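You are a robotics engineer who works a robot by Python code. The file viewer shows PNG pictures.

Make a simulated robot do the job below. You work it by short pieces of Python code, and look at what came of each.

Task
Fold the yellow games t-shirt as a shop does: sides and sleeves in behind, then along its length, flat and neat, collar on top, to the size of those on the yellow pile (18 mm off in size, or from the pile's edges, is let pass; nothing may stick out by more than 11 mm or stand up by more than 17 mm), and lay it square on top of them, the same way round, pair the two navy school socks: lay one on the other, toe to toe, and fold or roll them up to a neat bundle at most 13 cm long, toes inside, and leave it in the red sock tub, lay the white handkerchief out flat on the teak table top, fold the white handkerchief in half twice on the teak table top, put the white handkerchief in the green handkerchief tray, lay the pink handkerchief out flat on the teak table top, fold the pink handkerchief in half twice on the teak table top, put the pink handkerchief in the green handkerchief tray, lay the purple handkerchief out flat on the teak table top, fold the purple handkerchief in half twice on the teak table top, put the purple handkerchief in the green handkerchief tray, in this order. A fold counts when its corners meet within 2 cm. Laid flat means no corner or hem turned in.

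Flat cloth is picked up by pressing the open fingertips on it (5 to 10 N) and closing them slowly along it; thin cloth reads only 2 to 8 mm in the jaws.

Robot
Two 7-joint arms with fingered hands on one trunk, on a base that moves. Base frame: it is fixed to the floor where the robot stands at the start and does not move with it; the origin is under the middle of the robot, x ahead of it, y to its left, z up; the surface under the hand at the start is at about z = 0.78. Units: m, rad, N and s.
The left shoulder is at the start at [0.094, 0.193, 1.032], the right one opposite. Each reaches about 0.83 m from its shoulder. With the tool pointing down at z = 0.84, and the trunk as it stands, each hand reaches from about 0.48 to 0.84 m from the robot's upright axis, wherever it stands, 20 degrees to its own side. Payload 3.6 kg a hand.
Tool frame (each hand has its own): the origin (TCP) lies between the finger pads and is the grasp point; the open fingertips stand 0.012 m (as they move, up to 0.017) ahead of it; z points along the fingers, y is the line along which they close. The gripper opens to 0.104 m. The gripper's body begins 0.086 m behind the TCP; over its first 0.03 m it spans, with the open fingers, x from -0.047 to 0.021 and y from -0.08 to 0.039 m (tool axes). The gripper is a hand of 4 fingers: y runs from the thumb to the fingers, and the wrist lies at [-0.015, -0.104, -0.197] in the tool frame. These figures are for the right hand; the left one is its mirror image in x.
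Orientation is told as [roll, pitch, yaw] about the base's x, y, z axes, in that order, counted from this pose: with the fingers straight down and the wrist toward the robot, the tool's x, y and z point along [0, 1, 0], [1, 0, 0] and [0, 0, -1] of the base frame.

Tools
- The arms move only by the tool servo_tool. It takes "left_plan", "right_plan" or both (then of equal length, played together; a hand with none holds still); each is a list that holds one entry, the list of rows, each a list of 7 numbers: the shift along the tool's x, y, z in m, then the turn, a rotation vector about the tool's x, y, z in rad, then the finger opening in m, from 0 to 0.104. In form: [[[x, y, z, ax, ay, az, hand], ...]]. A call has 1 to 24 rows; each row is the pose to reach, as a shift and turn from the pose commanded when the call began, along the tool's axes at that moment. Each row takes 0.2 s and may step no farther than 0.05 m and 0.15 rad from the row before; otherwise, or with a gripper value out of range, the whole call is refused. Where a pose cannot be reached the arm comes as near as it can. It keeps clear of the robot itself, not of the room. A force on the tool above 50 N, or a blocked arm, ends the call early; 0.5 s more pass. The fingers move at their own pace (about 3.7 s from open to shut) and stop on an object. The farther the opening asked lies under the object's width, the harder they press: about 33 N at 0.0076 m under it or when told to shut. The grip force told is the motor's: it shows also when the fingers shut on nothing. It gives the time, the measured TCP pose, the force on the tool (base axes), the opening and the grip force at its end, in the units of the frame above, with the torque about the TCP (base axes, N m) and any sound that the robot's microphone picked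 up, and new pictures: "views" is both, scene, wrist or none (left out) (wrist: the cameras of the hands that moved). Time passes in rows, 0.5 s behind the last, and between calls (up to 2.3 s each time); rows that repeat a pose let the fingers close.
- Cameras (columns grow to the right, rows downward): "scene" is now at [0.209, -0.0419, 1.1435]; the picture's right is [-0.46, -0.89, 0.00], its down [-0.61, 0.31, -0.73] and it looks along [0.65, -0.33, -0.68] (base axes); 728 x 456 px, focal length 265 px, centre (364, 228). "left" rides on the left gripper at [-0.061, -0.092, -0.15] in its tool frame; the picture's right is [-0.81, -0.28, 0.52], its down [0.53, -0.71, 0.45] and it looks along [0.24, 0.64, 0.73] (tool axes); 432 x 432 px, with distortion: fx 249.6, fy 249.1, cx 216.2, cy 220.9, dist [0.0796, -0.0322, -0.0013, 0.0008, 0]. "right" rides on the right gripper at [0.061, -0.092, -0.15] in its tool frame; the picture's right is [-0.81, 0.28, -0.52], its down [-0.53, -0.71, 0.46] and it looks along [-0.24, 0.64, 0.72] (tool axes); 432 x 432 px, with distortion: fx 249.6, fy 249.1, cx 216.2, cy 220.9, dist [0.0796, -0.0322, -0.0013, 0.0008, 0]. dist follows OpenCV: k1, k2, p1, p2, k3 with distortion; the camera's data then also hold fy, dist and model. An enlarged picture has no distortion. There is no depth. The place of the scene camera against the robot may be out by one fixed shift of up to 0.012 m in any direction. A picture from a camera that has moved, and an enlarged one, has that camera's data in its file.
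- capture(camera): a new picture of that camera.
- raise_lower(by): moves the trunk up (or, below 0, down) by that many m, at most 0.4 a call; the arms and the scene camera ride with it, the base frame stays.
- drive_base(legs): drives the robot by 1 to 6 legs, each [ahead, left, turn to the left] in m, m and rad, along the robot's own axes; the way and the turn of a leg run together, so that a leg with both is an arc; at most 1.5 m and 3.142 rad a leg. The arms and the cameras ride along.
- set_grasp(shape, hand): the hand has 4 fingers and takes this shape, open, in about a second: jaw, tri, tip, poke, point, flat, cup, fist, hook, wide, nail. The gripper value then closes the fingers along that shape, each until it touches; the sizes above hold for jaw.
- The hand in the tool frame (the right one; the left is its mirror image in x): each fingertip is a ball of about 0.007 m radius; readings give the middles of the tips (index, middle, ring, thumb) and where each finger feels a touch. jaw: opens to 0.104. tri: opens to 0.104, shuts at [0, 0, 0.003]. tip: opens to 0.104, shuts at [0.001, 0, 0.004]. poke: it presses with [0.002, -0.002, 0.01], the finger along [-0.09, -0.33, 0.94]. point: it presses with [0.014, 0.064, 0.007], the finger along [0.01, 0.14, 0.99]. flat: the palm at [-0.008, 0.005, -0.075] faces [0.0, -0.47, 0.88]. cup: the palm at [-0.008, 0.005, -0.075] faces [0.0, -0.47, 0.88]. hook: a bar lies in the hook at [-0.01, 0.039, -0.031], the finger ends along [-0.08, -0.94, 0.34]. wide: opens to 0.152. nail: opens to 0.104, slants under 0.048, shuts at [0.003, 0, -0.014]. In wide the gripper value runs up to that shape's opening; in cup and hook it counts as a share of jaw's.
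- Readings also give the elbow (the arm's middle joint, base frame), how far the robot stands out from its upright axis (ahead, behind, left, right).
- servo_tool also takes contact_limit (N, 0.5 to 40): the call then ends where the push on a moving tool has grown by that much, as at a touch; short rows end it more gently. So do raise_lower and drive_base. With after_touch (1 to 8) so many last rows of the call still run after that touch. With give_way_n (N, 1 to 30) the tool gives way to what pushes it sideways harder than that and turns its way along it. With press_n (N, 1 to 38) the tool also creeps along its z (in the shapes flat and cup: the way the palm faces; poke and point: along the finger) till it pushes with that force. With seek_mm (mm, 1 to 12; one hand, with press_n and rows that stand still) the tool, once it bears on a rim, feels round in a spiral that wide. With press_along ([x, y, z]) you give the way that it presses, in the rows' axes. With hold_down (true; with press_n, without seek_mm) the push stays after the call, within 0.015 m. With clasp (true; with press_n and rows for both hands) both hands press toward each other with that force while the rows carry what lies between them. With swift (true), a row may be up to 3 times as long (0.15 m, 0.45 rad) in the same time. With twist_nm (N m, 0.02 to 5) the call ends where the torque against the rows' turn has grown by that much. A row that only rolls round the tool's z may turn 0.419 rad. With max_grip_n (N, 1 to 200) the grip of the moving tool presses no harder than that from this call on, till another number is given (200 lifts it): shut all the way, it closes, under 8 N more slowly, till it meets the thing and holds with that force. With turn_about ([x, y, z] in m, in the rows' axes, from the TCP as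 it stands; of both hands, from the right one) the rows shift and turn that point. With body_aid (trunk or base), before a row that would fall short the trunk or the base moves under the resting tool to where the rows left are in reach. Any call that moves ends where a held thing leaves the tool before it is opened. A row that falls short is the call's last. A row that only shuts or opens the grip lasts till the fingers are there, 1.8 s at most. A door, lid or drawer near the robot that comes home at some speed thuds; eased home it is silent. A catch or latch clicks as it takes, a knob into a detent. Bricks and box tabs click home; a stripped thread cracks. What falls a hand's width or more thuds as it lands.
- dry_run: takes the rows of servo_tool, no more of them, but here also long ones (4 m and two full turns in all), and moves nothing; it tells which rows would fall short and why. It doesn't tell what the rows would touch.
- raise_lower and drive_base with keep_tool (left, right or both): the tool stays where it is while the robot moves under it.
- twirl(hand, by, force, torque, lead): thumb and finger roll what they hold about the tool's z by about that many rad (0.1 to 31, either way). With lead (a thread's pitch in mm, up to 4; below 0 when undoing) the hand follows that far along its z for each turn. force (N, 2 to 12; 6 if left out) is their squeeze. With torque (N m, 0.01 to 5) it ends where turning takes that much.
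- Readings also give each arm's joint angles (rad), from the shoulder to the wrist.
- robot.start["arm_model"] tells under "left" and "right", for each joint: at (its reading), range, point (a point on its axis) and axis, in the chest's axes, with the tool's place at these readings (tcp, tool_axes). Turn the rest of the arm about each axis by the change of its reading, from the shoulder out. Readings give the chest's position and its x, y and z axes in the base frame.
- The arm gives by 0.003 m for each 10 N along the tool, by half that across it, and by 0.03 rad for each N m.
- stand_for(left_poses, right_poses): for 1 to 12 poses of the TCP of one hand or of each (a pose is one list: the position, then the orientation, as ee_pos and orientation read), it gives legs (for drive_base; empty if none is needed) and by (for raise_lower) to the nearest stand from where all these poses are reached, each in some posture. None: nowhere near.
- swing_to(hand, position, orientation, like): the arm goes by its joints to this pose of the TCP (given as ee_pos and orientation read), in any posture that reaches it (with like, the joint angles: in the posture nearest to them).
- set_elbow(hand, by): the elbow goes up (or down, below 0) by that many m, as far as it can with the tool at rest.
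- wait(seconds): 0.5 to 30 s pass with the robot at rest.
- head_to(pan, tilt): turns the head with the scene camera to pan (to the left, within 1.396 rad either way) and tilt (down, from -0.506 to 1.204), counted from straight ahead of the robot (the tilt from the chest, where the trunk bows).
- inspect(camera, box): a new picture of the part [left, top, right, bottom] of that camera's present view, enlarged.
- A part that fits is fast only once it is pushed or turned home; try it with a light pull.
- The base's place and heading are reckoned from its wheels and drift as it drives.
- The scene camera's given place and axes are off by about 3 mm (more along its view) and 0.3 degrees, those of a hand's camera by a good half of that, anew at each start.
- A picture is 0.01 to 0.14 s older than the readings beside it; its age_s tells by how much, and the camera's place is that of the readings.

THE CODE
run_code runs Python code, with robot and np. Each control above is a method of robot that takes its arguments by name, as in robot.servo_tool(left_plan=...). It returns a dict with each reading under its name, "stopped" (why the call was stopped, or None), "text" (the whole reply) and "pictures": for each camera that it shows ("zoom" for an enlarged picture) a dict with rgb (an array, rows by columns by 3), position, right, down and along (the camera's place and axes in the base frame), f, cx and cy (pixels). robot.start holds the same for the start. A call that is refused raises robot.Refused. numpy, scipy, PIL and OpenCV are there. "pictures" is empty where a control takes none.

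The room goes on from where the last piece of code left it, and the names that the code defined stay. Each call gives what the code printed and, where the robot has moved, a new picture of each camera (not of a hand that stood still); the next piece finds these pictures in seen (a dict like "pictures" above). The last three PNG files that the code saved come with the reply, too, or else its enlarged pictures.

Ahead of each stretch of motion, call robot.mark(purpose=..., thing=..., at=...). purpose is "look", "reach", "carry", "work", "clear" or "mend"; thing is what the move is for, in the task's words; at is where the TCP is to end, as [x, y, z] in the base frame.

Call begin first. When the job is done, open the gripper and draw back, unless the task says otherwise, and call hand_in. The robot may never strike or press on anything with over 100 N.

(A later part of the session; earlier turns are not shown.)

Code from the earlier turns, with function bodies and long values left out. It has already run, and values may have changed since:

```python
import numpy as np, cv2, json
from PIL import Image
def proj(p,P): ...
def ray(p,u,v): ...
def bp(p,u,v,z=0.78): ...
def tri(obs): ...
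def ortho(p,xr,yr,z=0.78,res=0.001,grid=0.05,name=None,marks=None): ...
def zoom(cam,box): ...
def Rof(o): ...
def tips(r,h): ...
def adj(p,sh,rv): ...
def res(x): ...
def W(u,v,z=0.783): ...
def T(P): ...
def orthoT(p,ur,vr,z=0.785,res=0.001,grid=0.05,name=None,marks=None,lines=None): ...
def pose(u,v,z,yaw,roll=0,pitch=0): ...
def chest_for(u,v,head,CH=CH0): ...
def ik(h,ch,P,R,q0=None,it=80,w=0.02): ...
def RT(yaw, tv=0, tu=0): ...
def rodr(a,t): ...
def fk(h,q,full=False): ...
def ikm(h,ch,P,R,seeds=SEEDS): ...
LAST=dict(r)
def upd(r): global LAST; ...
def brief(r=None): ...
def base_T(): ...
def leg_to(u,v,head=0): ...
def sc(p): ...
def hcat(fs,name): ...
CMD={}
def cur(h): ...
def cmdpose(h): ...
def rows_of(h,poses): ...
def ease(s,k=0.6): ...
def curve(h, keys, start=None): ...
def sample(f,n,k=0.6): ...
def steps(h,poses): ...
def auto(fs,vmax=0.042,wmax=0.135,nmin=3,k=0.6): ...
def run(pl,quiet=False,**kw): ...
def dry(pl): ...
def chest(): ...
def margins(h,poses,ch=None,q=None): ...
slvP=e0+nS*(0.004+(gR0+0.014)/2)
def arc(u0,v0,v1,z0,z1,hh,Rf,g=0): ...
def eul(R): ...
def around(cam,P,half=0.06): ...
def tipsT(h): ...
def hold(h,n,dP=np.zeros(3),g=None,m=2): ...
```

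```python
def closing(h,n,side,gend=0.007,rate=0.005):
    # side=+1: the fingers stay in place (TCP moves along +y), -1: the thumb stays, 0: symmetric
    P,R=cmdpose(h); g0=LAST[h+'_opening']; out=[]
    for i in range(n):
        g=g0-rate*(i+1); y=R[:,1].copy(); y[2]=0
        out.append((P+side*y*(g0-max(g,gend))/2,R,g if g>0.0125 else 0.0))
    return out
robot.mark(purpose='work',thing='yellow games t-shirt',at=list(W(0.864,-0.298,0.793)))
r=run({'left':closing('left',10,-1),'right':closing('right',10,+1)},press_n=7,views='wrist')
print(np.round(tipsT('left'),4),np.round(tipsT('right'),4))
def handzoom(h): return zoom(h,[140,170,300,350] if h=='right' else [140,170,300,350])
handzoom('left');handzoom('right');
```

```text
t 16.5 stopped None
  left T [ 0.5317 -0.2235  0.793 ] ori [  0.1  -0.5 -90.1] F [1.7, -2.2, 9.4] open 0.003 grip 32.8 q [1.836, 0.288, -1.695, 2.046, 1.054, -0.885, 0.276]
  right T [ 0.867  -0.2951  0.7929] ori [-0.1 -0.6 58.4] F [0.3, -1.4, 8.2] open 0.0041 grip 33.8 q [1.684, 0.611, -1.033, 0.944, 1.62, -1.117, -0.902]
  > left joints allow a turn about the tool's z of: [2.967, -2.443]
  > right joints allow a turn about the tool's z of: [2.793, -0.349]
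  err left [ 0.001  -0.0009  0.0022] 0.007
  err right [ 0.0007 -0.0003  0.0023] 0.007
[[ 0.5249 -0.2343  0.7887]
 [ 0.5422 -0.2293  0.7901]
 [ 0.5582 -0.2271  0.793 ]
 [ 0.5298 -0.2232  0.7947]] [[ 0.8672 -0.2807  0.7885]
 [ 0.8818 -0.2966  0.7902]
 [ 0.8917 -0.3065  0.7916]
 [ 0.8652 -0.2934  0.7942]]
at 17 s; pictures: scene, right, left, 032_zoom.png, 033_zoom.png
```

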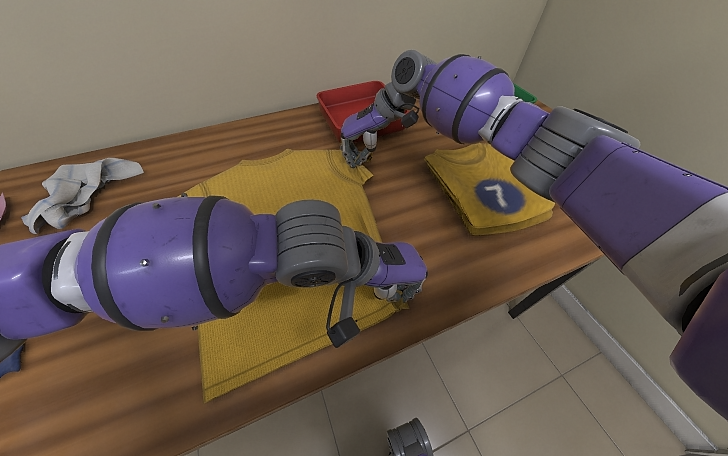

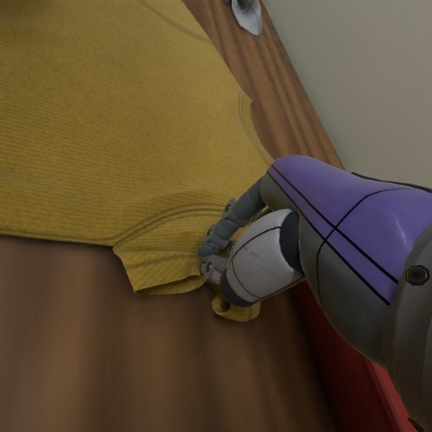

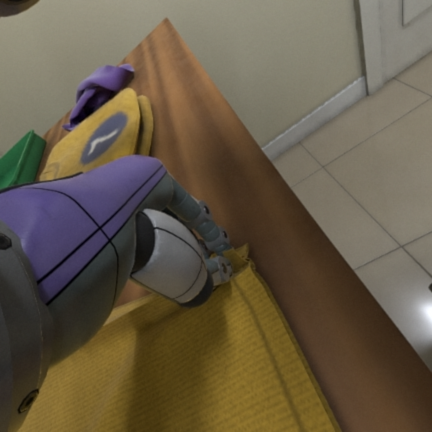

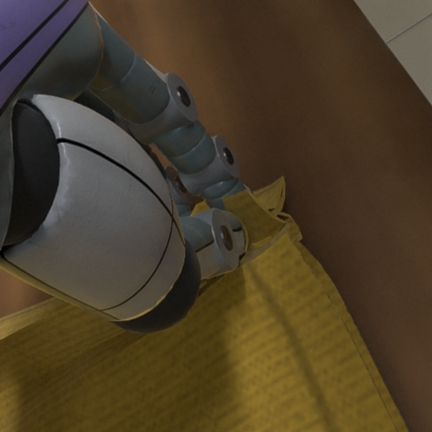

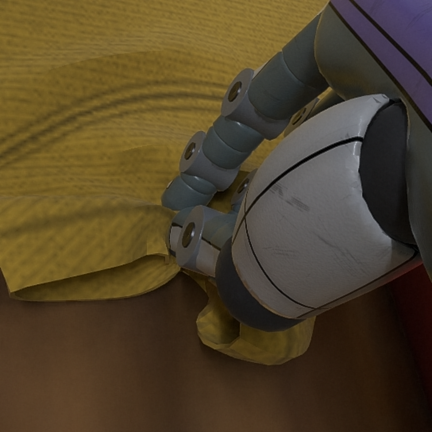

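```python
def sview(ur,vr,z=0.785,res=0.0008,name='o1.png',cam='scene',grid=0.05,**kw):
    p=robot.capture(camera=cam)['pictures'][cam]; q=sc(p) if cam=='scene' else p
    c=proj(q,np.array([W(a,b,z) for a in np.linspace(*ur,5) for b in np.linspace(*vr,5)])); c=c[c[:,0]>-9000]; H,Wd=p['rgb'].shape[:2]
    box=[int(max(0,c[:,0].min()-3)),int(max(0,c[:,1].min()-3)),int(min(Wd,c[:,0].max()+3)),int(min(H,c[:,1].max()+3))]
    zz=zoom(cam,box); zz=sc(zz) if cam=='scene' else zz
    orthoT([q,zz],ur,vr,z=z,res=res,name=name,grid=grid,**kw); return zz
sview((0.48,1.04),(-0.42,0.24),z=0.786,name='o1.png')
orthoT(seen['left'],(0.46,0.8),(-0.31,0.0),z=0.786,res=0.0006,grid=0.02,name='a.png',marks=tipsT('left'))
orthoT(seen['right'],(0.66,1.02),(-0.39,-0.0),z=0.786,res=0.0006,grid=0.02,name='b.png',marks=tipsT('right'))
hcat(['a.png','b.png'],'o2.png')
```

```text
at 17 s; pictures: o1.png, o2.png
```

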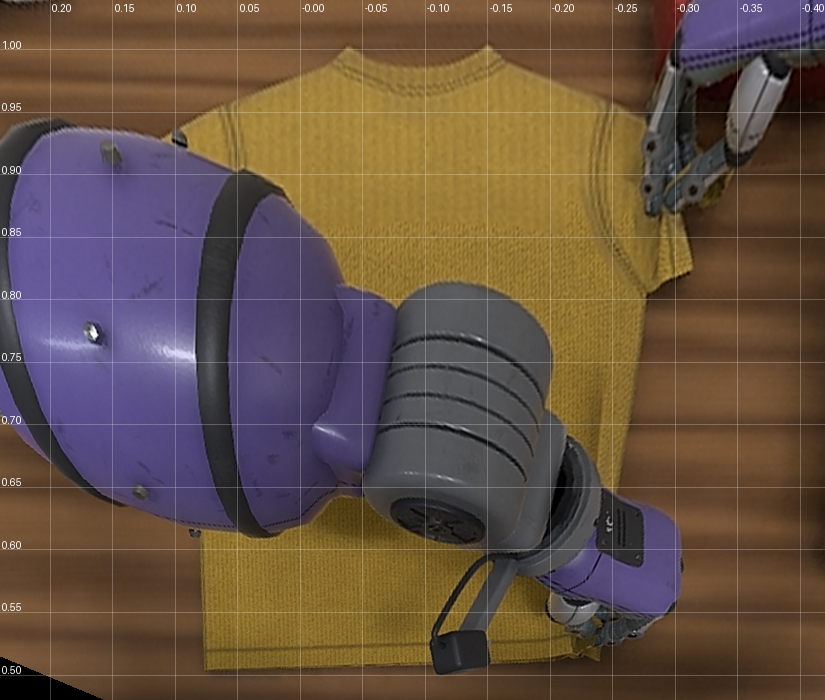

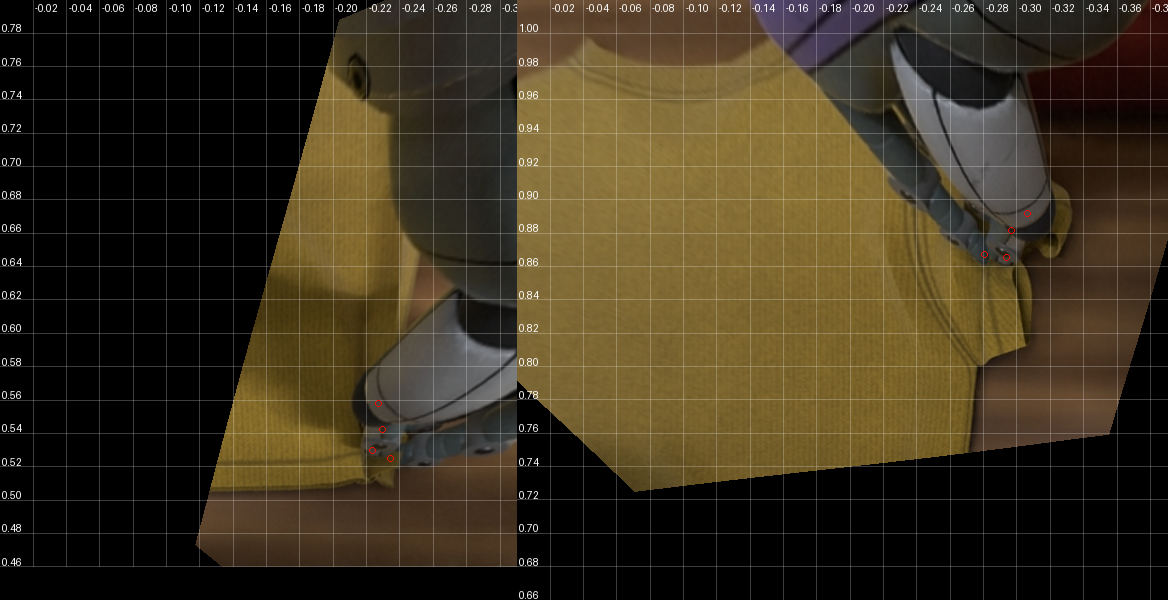

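```python
tl=T(cur('left')[0]); tr=T(cur('right')[0])
aL=sample(arc(tl[0],tl[1],-0.163,tl[2],0.815,0.022,lambda s:RT(-90,-45*s)),13,k=0.4)
aR=sample(arc(tr[0],tr[1],-0.104,tr[2],0.815,0.070,lambda s:RT(58.4+17*s,-8*s)),13,k=0.4)
d=dry({'left':aL,'right':aR})
robot.mark(purpose='work',thing='yellow games t-shirt',at=list(aR[-1][0]))
if 'short' not in d['text']:
    r=run({'left':aL,'right':aR},views='both')
    sview((0.48,1.04),(-0.42,0.24),z=0.786,name='o1.png')
```

```text
every row is in reach
left fingertips at the last pose, as now bent (base frame): [[0.459, -0.307, 0.818], [0.477, -0.308, 0.817], [0.493, -0.309, 0.816], [0.466, -0.298, 0.815]]
right fingertips at the last pose, as now bent (base frame): [[0.806, -0.32, 0.805], [0.82, -0.335, 0.808], [0.831, -0.343, 0.811], [0.804, -0.332, 0.813]]
t 19.7 stopped None
  left T [ 0.5323 -0.1624  0.8148] ori [ -0.1 -44.4 -89.8] F [0.4, -0.2, -0.1] open 0.001 grip 33.0 q [1.929, 0.705, -2.187, 2.108, 1.108, 0.375, -0.103]
  right T [ 0.866  -0.1046  0.8119] ori [-1.8  8.  75.4] F [0.0, 0.3, 0.2] open 0.0 grip 33.0 q [1.841, 0.154, -1.155, 0.73, 1.468, -1.225, -0.878]
  > left joints allow a turn about the tool's z of: [2.967, -0.175]
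  > right joints allow a turn about the tool's z of: [2.269, -0.175]
  err left [ 0.0006  0.0006 -0.0002] 0.011
  err right [-0.001  -0.0006 -0.0031] 0.007
at 20 s; pictures: scene, right, left, o1.png
```

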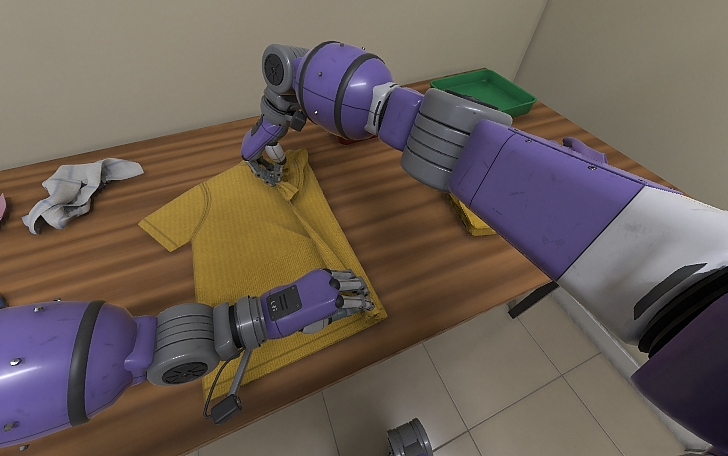

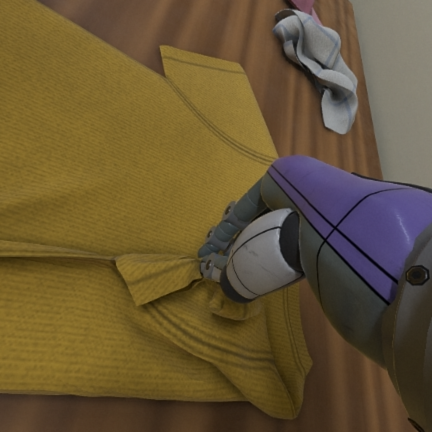

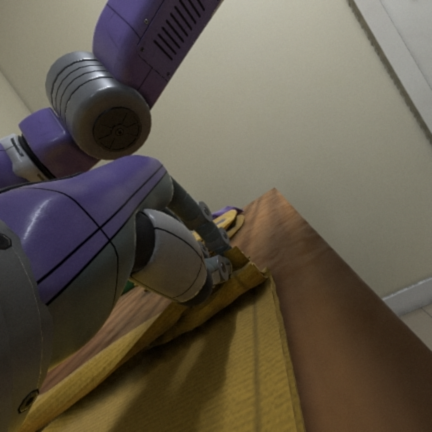

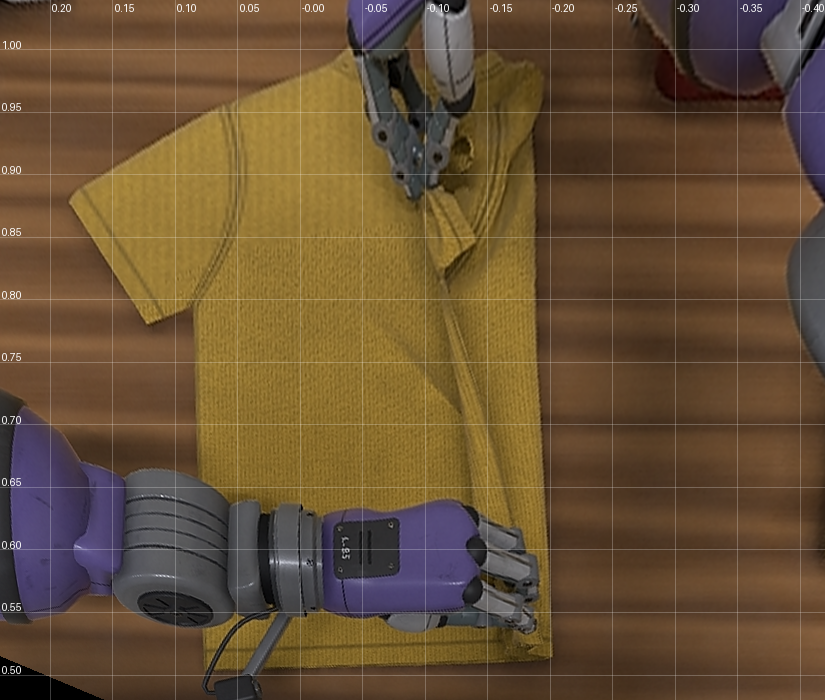

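```python
zoom('left',[130,200,310,380]);zoom('right',[90,210,320,432]);zoom('scene',[240,140,400,330]);
```

```text
at 23 s; pictures: 042_zoom.png, 043_zoom.png, 044_zoom.png
```

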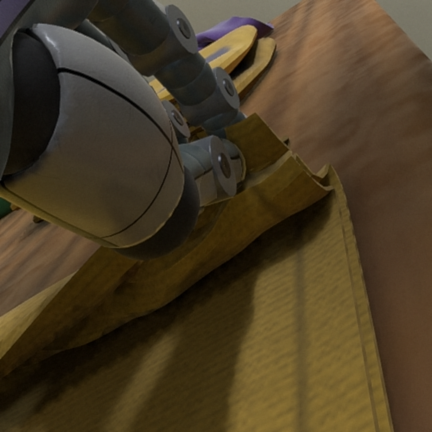

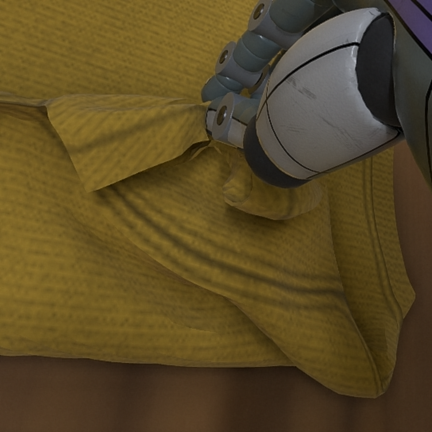

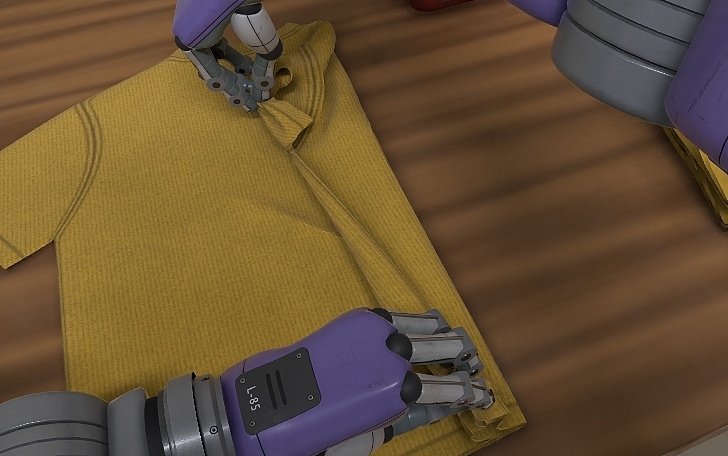

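```python
def tcp_for(tip,R,g,side):
    # side=+1: tip is the fingers' tip centre, -1: thumb's
    return tip-R@np.array([0,side*(g+0.014)/2,0.0035])
def sweep(h,side,keys,n):
    # keys (s,u,v,z,R,g) of the trailing tip
    P,R=cur(h); g0=0.003; t0=P+R@np.array([0,side*(g0+0.014)/2,0.0035])
    f=curve(h,[(s,W(u,v,z),R_,g) for s,u,v,z,R_,g in keys],start=(t0,R,g0)); out=[]
    for i in range(n):
        p,R_,g=f((i+1)/n); out.append((tcp_for(p,R_,g,side),R_,max(g,0.013)))
    return out
sL=sweep('left',+1,[(2/14,0.532,-0.169,0.817,RT(-90,-40),0.013),(6/14,0.532,-0.158,0.805,RT(-90,-15),0.033),(11/14,0.532,-0.11,0.800,RT(-90,-3),0.045),(1,0.532,-0.085,0.825,RT(-90,-8),0.045)],14)
sR=sweep('right',-1,[(2/14,0.864,-0.112,0.808,RT(73,-6),0.013),(6/14,0.864,-0.098,0.802,RT(66,0),0.033),(11/14,0.860,-0.04,0.800,RT(56,3),0.045),(1,0.855,-0.02,0.83,RT(50,3),0.045)],14)
print(np.round([T(p[0]) for p in sL],3)); print(np.round([T(p[0]) for p in sR],3))
d=dry({'left':sL,'right':sR})
robot.mark(purpose='clear',thing='yellow games t-shirt',at=list(sR[-1][0]))
if 'short' not in d['text']:
    r=run({'left':sL,'right':sR},views='both')
    sview((0.48,1.04),(-0.42,0.24),z=0.786,name='o1.png')
```

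```text
[[ 0.532 -0.16   0.813]
 [ 0.532 -0.156  0.811]
 [ 0.532 -0.152  0.809]
 [ 0.532 -0.147  0.806]
 [ 0.532 -0.141  0.803]
 [ 0.532 -0.134  0.802]
 [ 0.532 -0.127  0.802]
 [ 0.532 -0.116  0.801]
 [ 0.532 -0.104  0.801]
 [ 0.532 -0.091  0.801]
 [ 0.532 -0.08   0.802]
 [ 0.532 -0.072  0.805]
 [ 0.532 -0.063  0.813]
 [ 0.532 -0.055  0.824]]
[[ 0.867 -0.102  0.811]
 [ 0.868 -0.099  0.81 ]
 [ 0.869 -0.095  0.809]
 [ 0.871 -0.09   0.807]
 [ 0.872 -0.083  0.806]
 [ 0.874 -0.077  0.806]
 [ 0.875 -0.068  0.805]
 [ 0.876 -0.055  0.805]
 [ 0.876 -0.04   0.805]
 [ 0.877 -0.027  0.805]
 [ 0.876 -0.016  0.805]
 [ 0.875 -0.009  0.809]
 [ 0.875 -0.003  0.821]
 [ 0.874  0.002  0.835]]
every row is in reach
left fingertips at the last pose, as now bent (base frame): [[0.487, -0.205, 0.82], [0.507, -0.204, 0.823], [0.522, -0.205, 0.824], [0.496, -0.196, 0.825]]
right fingertips at the last pose, as now bent (base frame): [[0.849, -0.219, 0.83], [0.855, -0.237, 0.83], [0.859, -0.254, 0.832], [0.842, -0.229, 0.835]]
t 28.4 stopped None
  left T [ 0.5316 -0.0552  0.8242] ori [  0.3  -8.2 -90. ] F [0.0, -0.1, 0.0] open 0.0443 grip 0.0 q [1.925, 0.984, -1.763, 2.375, 1.388, -0.627, -0.234]
  right T [0.8745 0.0029 0.8343] ori [ 1.6 -2.2 49.7] F [0.4, -0.2, -0.2] open 0.0451 grip 0.0 q [1.827, 0.079, -1.216, 0.902, 1.243, -0.951, -0.136]
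  > left joints allow a turn about the tool's z of: [3.665, -0.349]
  > right joints allow a turn about the tool's z of: [1.571, -0.349]
  err left [-0.0004  0.0001 -0.0002] 0.006
  err right [ 0.0006  0.0005 -0.0004] 0.008
at 29 s; pictures: scene, right, left, o1.png
```

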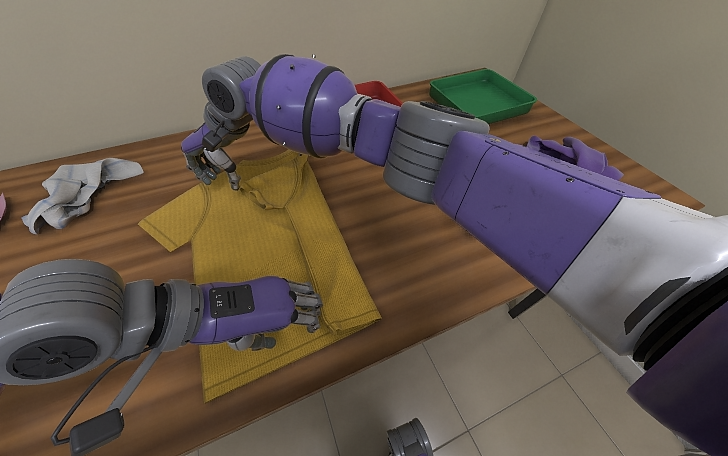

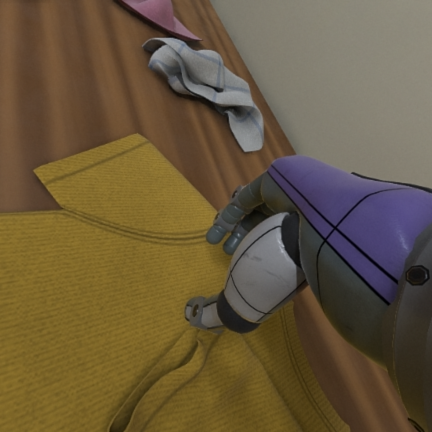

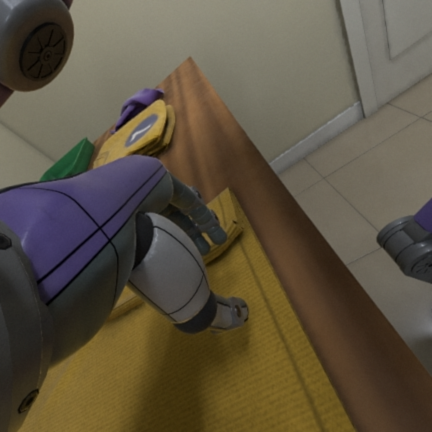

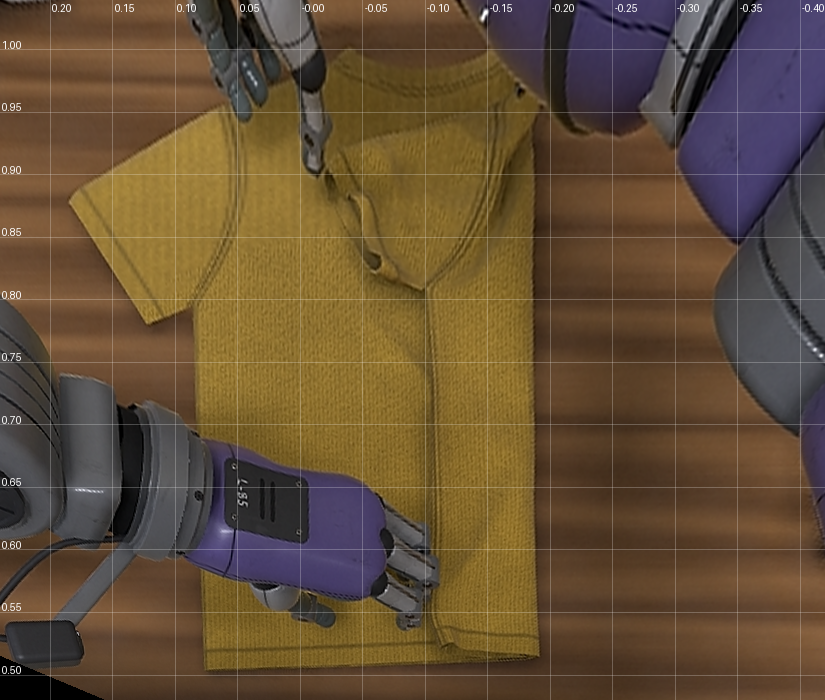

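```python
gH=0.031; gS=0.040
hemP=(0.526,0.077-0.003-(gH+0.014)/2)
nS=np.array([0.541,-0.841]); slvP=np.array([0.8334,0.1563])+nS*(0.004+(gS+0.014)/2)
fL=curve('left',[(0.3,W(0.58,0.10,0.87),RT(-80,-5),gS),(0.72,W(0.80,0.165,0.865),RT(-60),gS),(1,W(*slvP,0.808),RT(-57.3),gS)])
fR=curve('right',[(0.3,W(0.80,-0.08,0.87),RT(60),gH),(0.7,W(0.58,0.0,0.86),RT(85),gH),(1,W(*hemP,0.808),RT(90),gH)])
app=auto({'left':fL,'right':fR},vmax=0.04); print(len(app['left']))
aH=sample(arc(0.526,0.035,-0.039,0.793,0.815,0.022,lambda s:RT(90,45*s)),4)
aS=sample(arc(0.858,0.117,-0.076,0.793,0.818,0.065,lambda s:RT(-57.3-17*s,8*s)),4)
print(margins('left',app['left']+aS)); print(margins('right',app['right']+aH))
d=dry({'left':app['left']+aS,'right':app['right']+aH})
robot.mark(purpose='reach',thing='yellow games t-shirt',at=list(W(*slvP,0.793)))
if 'short' not in d['text']:
    r=run(app,views='both')
    orthoT(seen['left'] if False else r['pictures']['left'],(0.75,0.91),(0.04,0.20),z=0.785,res=0.0004,grid=0.02,name='a.png',marks=tipsT('left'))
    orthoT(r['pictures']['right'],(0.46,0.62),(-0.04,0.12),z=0.785,res=0.0004,grid=0.02,name='b.png',marks=tipsT('right'))
    hcat(['a.png','b.png'],'o1.png')
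```

```text
24
[0.12, 0.11, 0.1, 0.11, 0.12, 0.15, 0.2, 0.25, 0.32, 0.41, 0.53, 0.67, 0.81, 0.78, 0.76, 0.76, 0.76, 0.77, 0.78, 0.79, 0.81, 0.82, 0.83, 0.84, 0.78, 0.72, 0.66, 0.58]
[0.51, 0.55, 0.59, 0.64, 0.68, 0.73, 0.78, 0.83, 0.86, 0.85, 0.75, 0.63, 0.53, 0.45, 0.41, 0.4, 0.38, 0.38, 0.38, 0.38, 0.39, 0.4, 0.41, 0.43, 0.33, 0.24, 0.29, 0.38]
every row is in reach
left fingertips at the last pose, as now bent (base frame): [[0.8, -0.332, 0.808], [0.817, -0.332, 0.809], [0.832, -0.333, 0.813], [0.805, -0.274, 0.817]]
right fingertips at the last pose, as now bent (base frame): [[0.496, -0.155, 0.833], [0.512, -0.16, 0.833], [0.528, -0.166, 0.836], [0.49, -0.198, 0.792]]
t 34.3 stopped None
  left T [0.8502 0.1296 0.8063] ori [ -0.3   0.1 -57.4] F [0.0, 0.0, 0.1] open 0.0401 grip 0.1 q [1.963, 0.742, -1.628, 1.094, 2.026, -0.887, -0.862]
  right T [0.5257 0.0511 0.8081] ori [ 0.   0.1 90.1] F [0.1, 0.1, 0.2] open 0.0313 grip 0.0 q [1.614, 0.29, -1.447, 2.087, 1.021, -1.141, 0.159]
  > left joints allow a turn about the tool's z of: [0.524, -0.349]
  > right joints allow a turn about the tool's z of: [2.443, -3.316]
  err left [-0.     -0.0006 -0.0017] 0.006
  err right [-0.0003 -0.0004  0.0001] 0.002
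at 34 s; pictures: scene, right, left, o1.png
```

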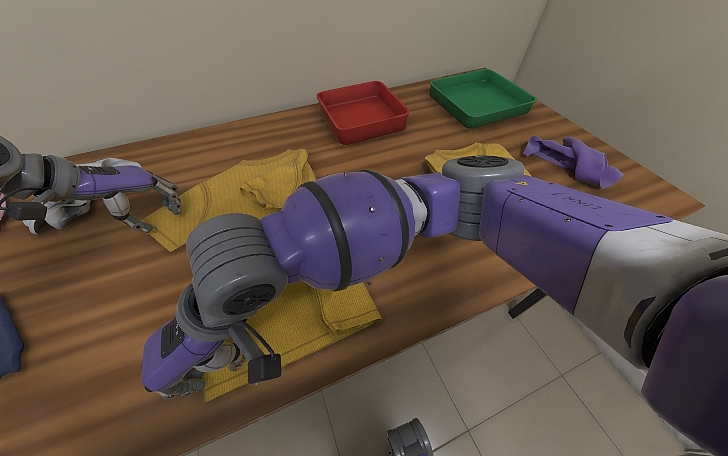

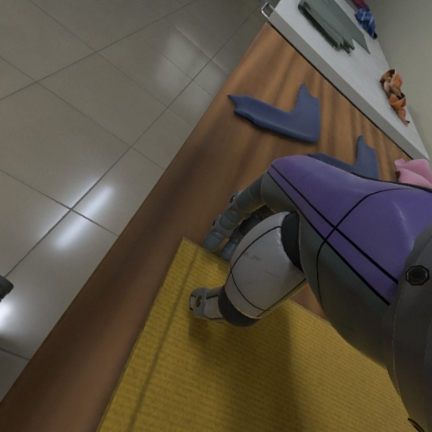

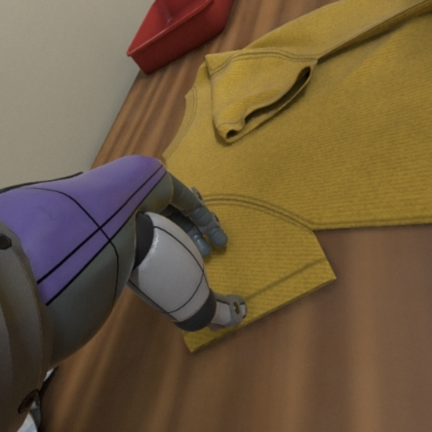

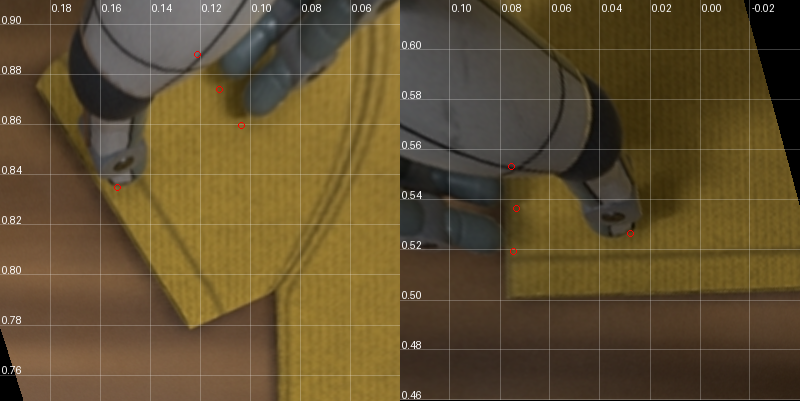

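```python
def closing(h,n,side,rate=0.005,base=None):
    P,R=cmdpose(h) if base is None else base; g0=LAST[h+'_opening']; out=[]
    gend={1:0.008,-1:-0.010,0:0}[side]
    for i in range(n):
        g=g0-rate*(i+1); y=R[:,1].copy(); y[2]=0
        out.append((P+side*y*(g0-max(g,gend))/2,R,g if g>0.0125 else 0.0))
    return out
def pinch(sides,zc=0.7915,press=7,views='wrist',dP=None,extra=4):
    pl={}; n=max(int(np.ceil(LAST[h+'_opening']/0.005)) for h in sides)+extra-1
    for h,sd in sides.items():
        P,R=cur(h); z=zc[h] if isinstance(zc,dict) else zc; d=np.array([0,0,z-P[2]])+(0 if not dP else dP.get(h,0))
        pl[h]=hold(h,5,d,m=3)+closing(h,n,sd,base=(P+d,R))
    r=run(pl,press_n=press,views=views); return r
robot.mark(purpose='work',thing='yellow games t-shirt',at=list(W(0.858,0.117,0.793)))
r=pinch({'left':+1,'right':-1})
print(np.round(tipsT('left'),4),np.round(tipsT('right'),4))
sview((0.48,1.04),(-0.3,0.24),z=0.786,name='o1.png')
orthoT(r['pictures']['left'],(0.66,1.02),(-0.22,0.2),z=0.786,res=0.0007,grid=0.02,name='a.png',marks=tipsT('left'))
orthoT(r['pictures']['right'],(0.46,0.8),(-0.2,0.12),z=0.786,res=0.0007,grid=0.02,name='b.png',marks=tipsT('right'))
hcat(['a.png','b.png'],'o2.png')
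```

```text
t 38.2 stopped None
  left T [0.8597 0.115  0.7927] ori [ -0.3  -0.3 -57.4] F [0.8, -0.6, 7.2] open 0.0012 grip 32.8 q [1.925, 0.681, -1.6, 1.025, 2.018, -0.874, -0.881]
  right T [0.5261 0.0306 0.7929] ori [-0.2 -0.3 90.1] F [1.1, 0.7, 7.6] open 0.0022 grip 33.1 q [1.58, 0.367, -1.459, 2.119, 1.002, -1.103, 0.117]
  > left joints allow a turn about the tool's z of: [0.349, -0.349]
  > right joints allow a turn about the tool's z of: [1.396, -3.316]
  err left [ 0.0009 -0.001   0.0012] 0.007
  err right [0.0003 0.0002 0.0014] 0.008
[[0.8574 0.102  0.7874]
 [0.8692 0.1182 0.7924]
 [0.8836 0.1275 0.7934]
 [0.8608 0.1089 0.7958]] [[0.5192 0.0399 0.7889]
 [0.5345 0.0396 0.7887]
 [0.5546 0.0327 0.7926]
 [0.5259 0.0322 0.7943]]
at 39 s; pictures: scene, right, left, o1.png, o2.png
```

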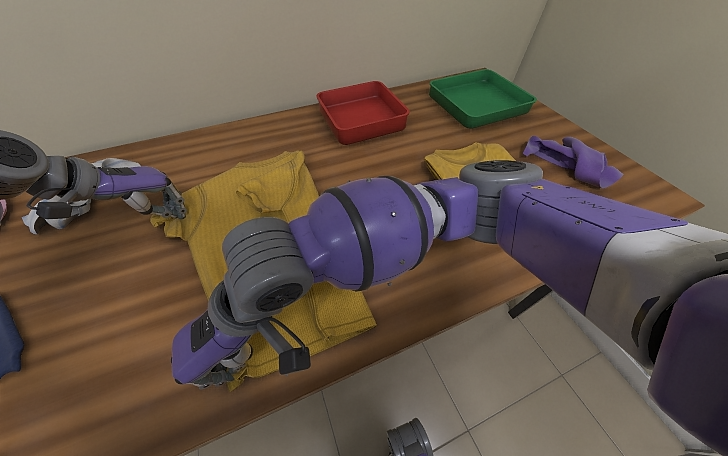

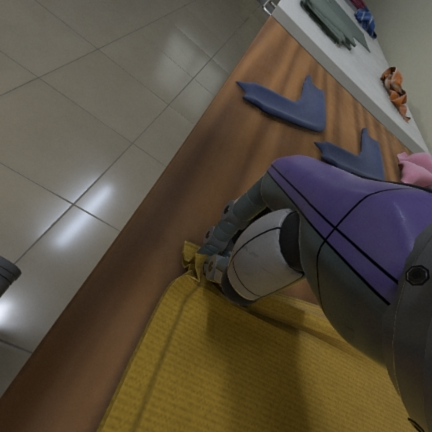

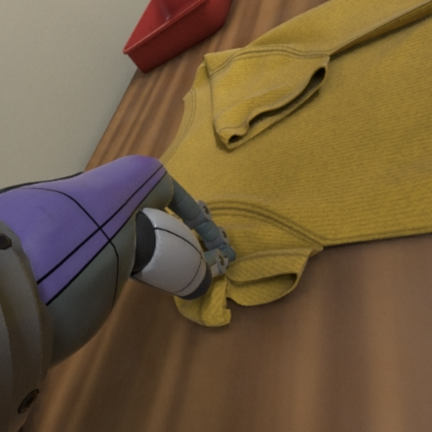

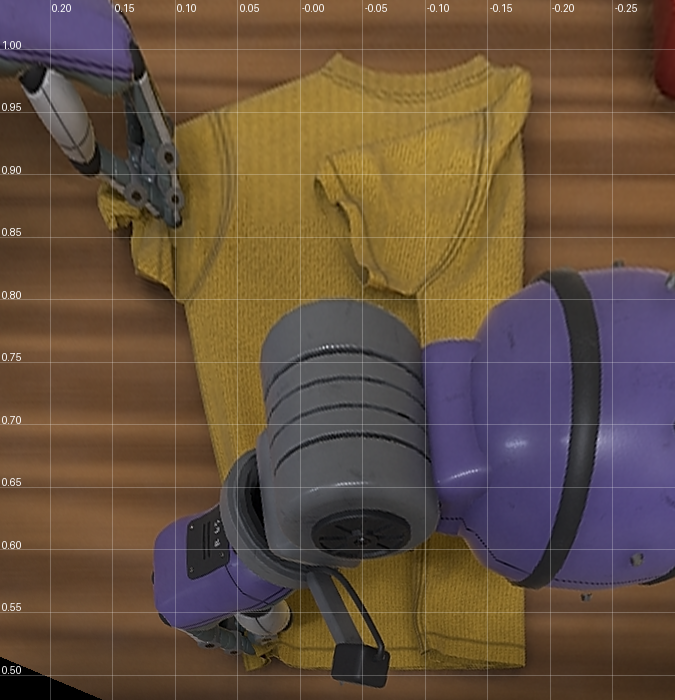

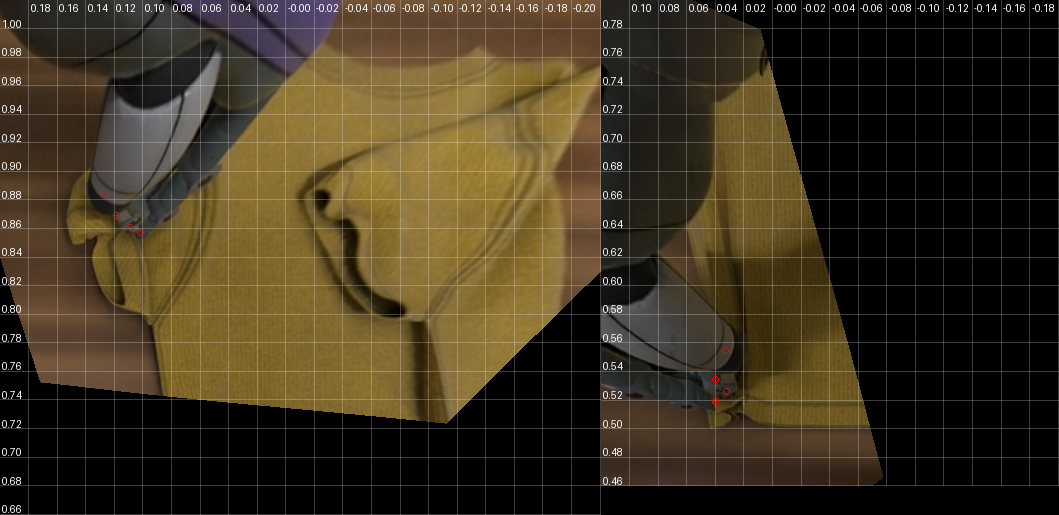

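```python
tl=T(cur('left')[0]); tr=T(cur('right')[0])
aH=sample(arc(tr[0],tr[1],-0.020,tr[2],0.815,0.020,lambda s:RT(90,45*s)),13,k=0.4)
aS=sample(arc(tl[0],tl[1],-0.070,tl[2],0.822,0.066,lambda s:RT(-57.3-17*s,8*s)),13,k=0.4)
d=dry({'left':aS,'right':aH})
robot.mark(purpose='work',thing='yellow games t-shirt',at=list(aS[-1][0]))
if 'short' not in d['text']:
    r=run({'left':aS,'right':aH},views='both')
    sview((0.48,1.04),(-0.25,0.15),z=0.788,name='o1.png')
    orthoT(r['pictures']['left'],(0.6,1.02),(-0.22,0.1),z=0.79,res=0.0007,grid=0.02,name='a.png',marks=tipsT('left'))
    orthoT(r['pictures']['right'],(0.46,0.8),(-0.2,0.12),z=0.788,res=0.0007,grid=0.02,name='b.png',marks=tipsT('right'))
    hcat(['a.png','b.png'],'o2.png')
```

```text
every row is in reach
left fingertips at the last pose, as now bent (base frame): [[0.801, -0.306, 0.811], [0.819, -0.298, 0.817], [0.836, -0.298, 0.819], [0.807, -0.303, 0.819]]
right fingertips at the last pose, as now bent (base frame): [[0.497, -0.15, 0.818], [0.512, -0.154, 0.818], [0.529, -0.166, 0.816], [0.501, -0.16, 0.816]]
t 44.2 stopped None
  left T [ 0.8589 -0.0687  0.8181] ori [  2.2   8.1 -74. ] F [0.0, -0.1, 0.1] open 0.0 grip 33.5 q [2.032, 0.222, -1.67, 0.841, 1.908, -1.011, -0.801]
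  right T [ 0.5261 -0.0204  0.8144] ori [  0.8 -44.8  89.6] F [0.4, 0.0, 0.0] open 0.0002 grip 33.0 q [1.082, 0.834, -1.192, 2.126, 2.087, -0.412, -1.34]
  > left joints allow a turn about the tool's z of: [0.175, -2.269]
  > right joints allow a turn about the tool's z of: [1.396, -4.014]
  err left [-0.0008  0.0013 -0.0039] 0.007
  err right [ 0.     -0.0004 -0.0006] 0.011
at 44 s; pictures: scene, right, left, o1.png, o2.png
```

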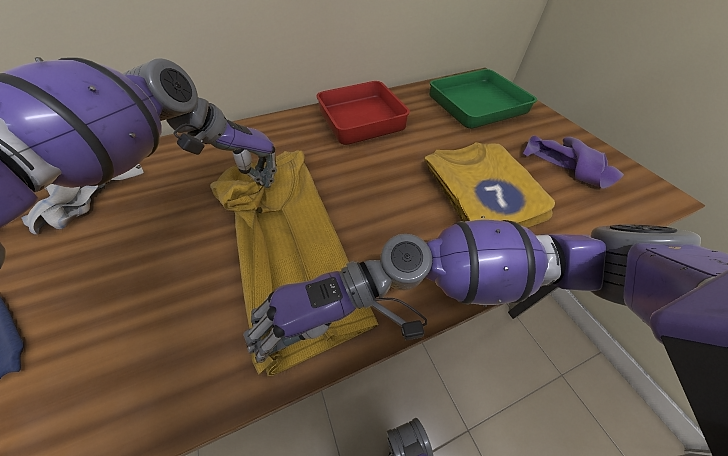

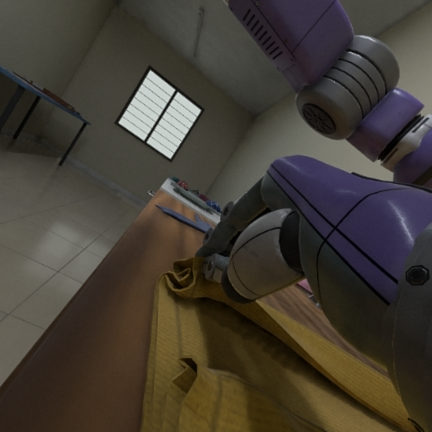

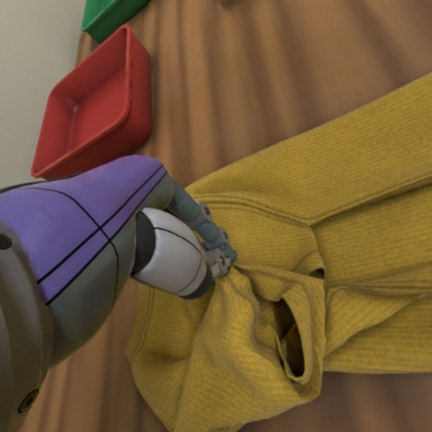

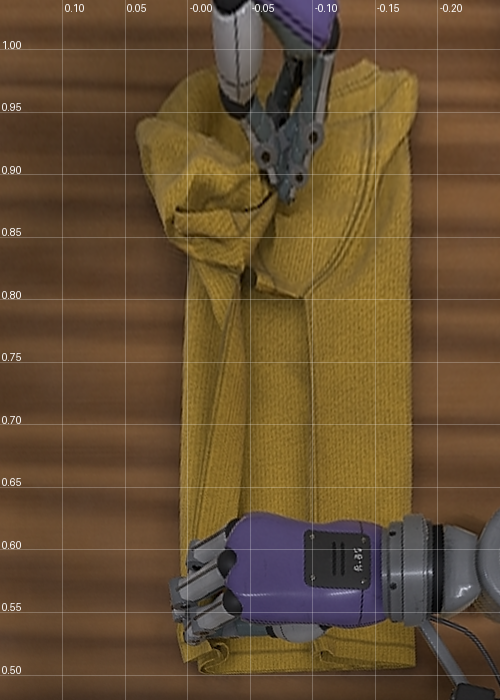

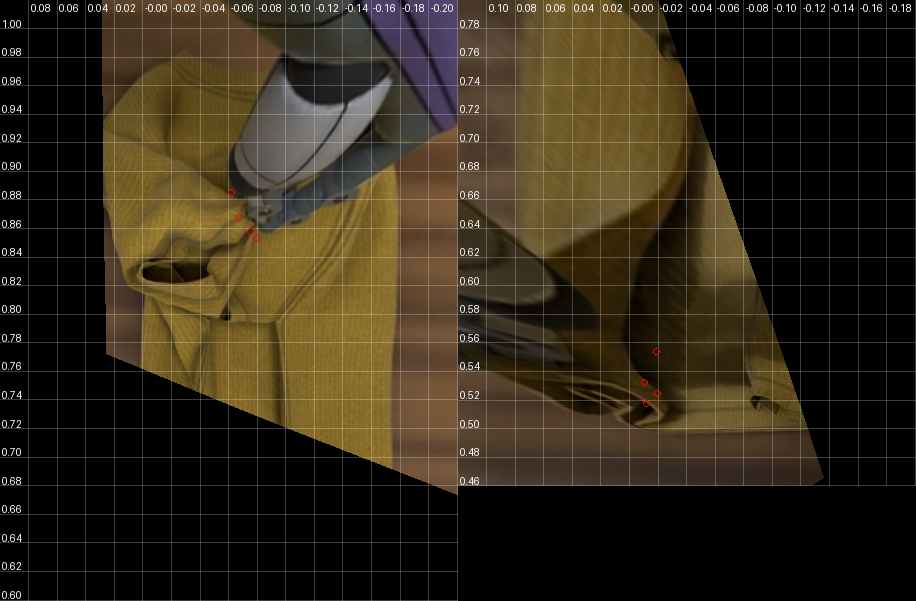

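```python
zoom('left',[120,220,350,432]);zoom('scene',[195,135,325,235]);zoom('right',[130,210,290,370]);
```

```text
at 47 s; pictures: 062_zoom.png, 063_zoom.png, 064_zoom.png
```

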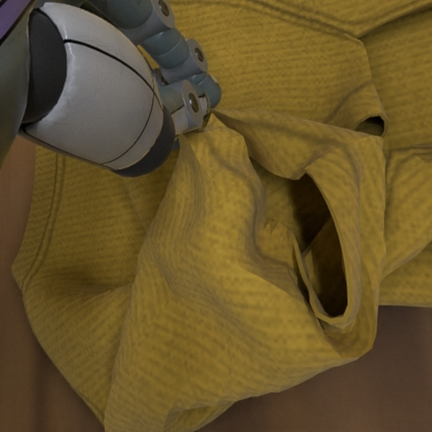

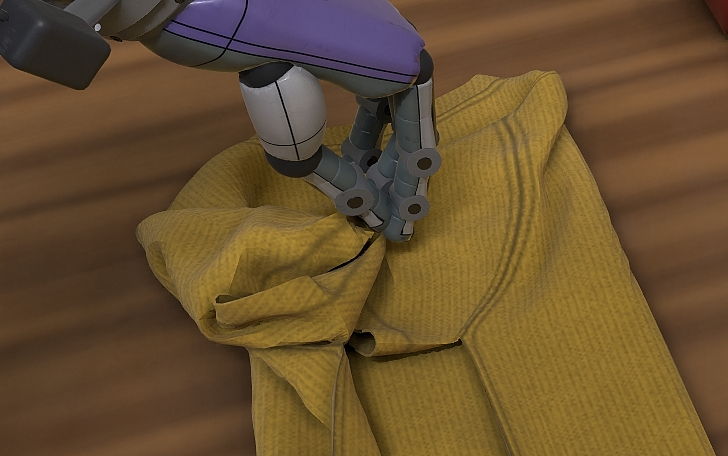

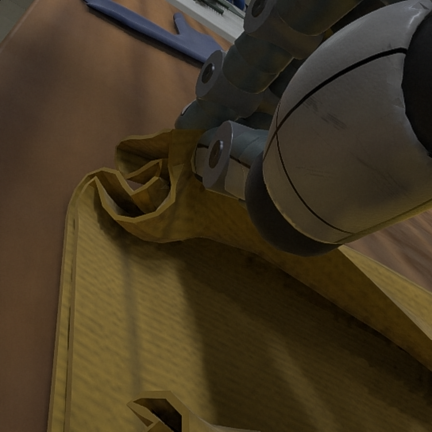

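```python
fL=curve('left',[(0.5,W(0.852,-0.098,0.828),RT(-70,4),0),(1,W(0.845,-0.125,0.824),RT(-66,0),0)])
fR=curve('right',[(1,W(0.526,-0.036,0.814),RT(90,45),0)])
pl={'left':sample(fL,6),'right':sample(fR,6)}
d=dry(pl)
robot.mark(purpose='work',thing='yellow games t-shirt',at=list(pl['left'][-1][0]))
if 'short' not in d['text']:
    r=run(pl,views='both')
    sview((0.48,1.04),(-0.25,0.15),z=0.788,name='o1.png')
    z1=zoom('scene',[195,135,345,235]); z2=zoom('right',[130,210,290,370])
    Image.fromarray(z1['rgb']).save('a.png');Image.fromarray(z2['rgb']).save('b.png');hcat(['a.png','b.png'],'o2.png')
```

```text
every row is in reach
left fingertips at the last pose, as now bent (base frame): [[0.773, -0.358, 0.819], [0.79, -0.347, 0.823], [0.807, -0.344, 0.824], [0.778, -0.354, 0.826]]
right fingertips at the last pose, as now bent (base frame): [[0.491, -0.165, 0.816], [0.506, -0.168, 0.817], [0.524, -0.182, 0.815], [0.496, -0.175, 0.815]]
t 51.3 stopped None
  left T [ 0.845  -0.1253  0.8245] ori [  0.1   0.3 -66.3] F [-0.1, 0.1, 0.0] open 0.0 grip 33.5 q [2.033, 0.244, -1.698, 1.025, 1.869, -0.808, -0.515]
  right T [ 0.526  -0.0361  0.8133] ori [ -0.1 -44.9  90.2] F [0.5, 0.5, -0.1] open 0.0002 grip 32.6 q [1.028, 0.871, -1.131, 2.131, 2.135, -0.454, -1.407]
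  > left joints allow a turn about the tool's z of: [0.349, -2.269]
  > right joints allow a turn about the tool's z of: [1.222, -3.84]
  err left [ 0.     -0.0003  0.0005] 0.007
  err right [-0.     -0.0001 -0.0007] 0.003
at 52 s; pictures: scene, right, left, o1.png, o2.png
```

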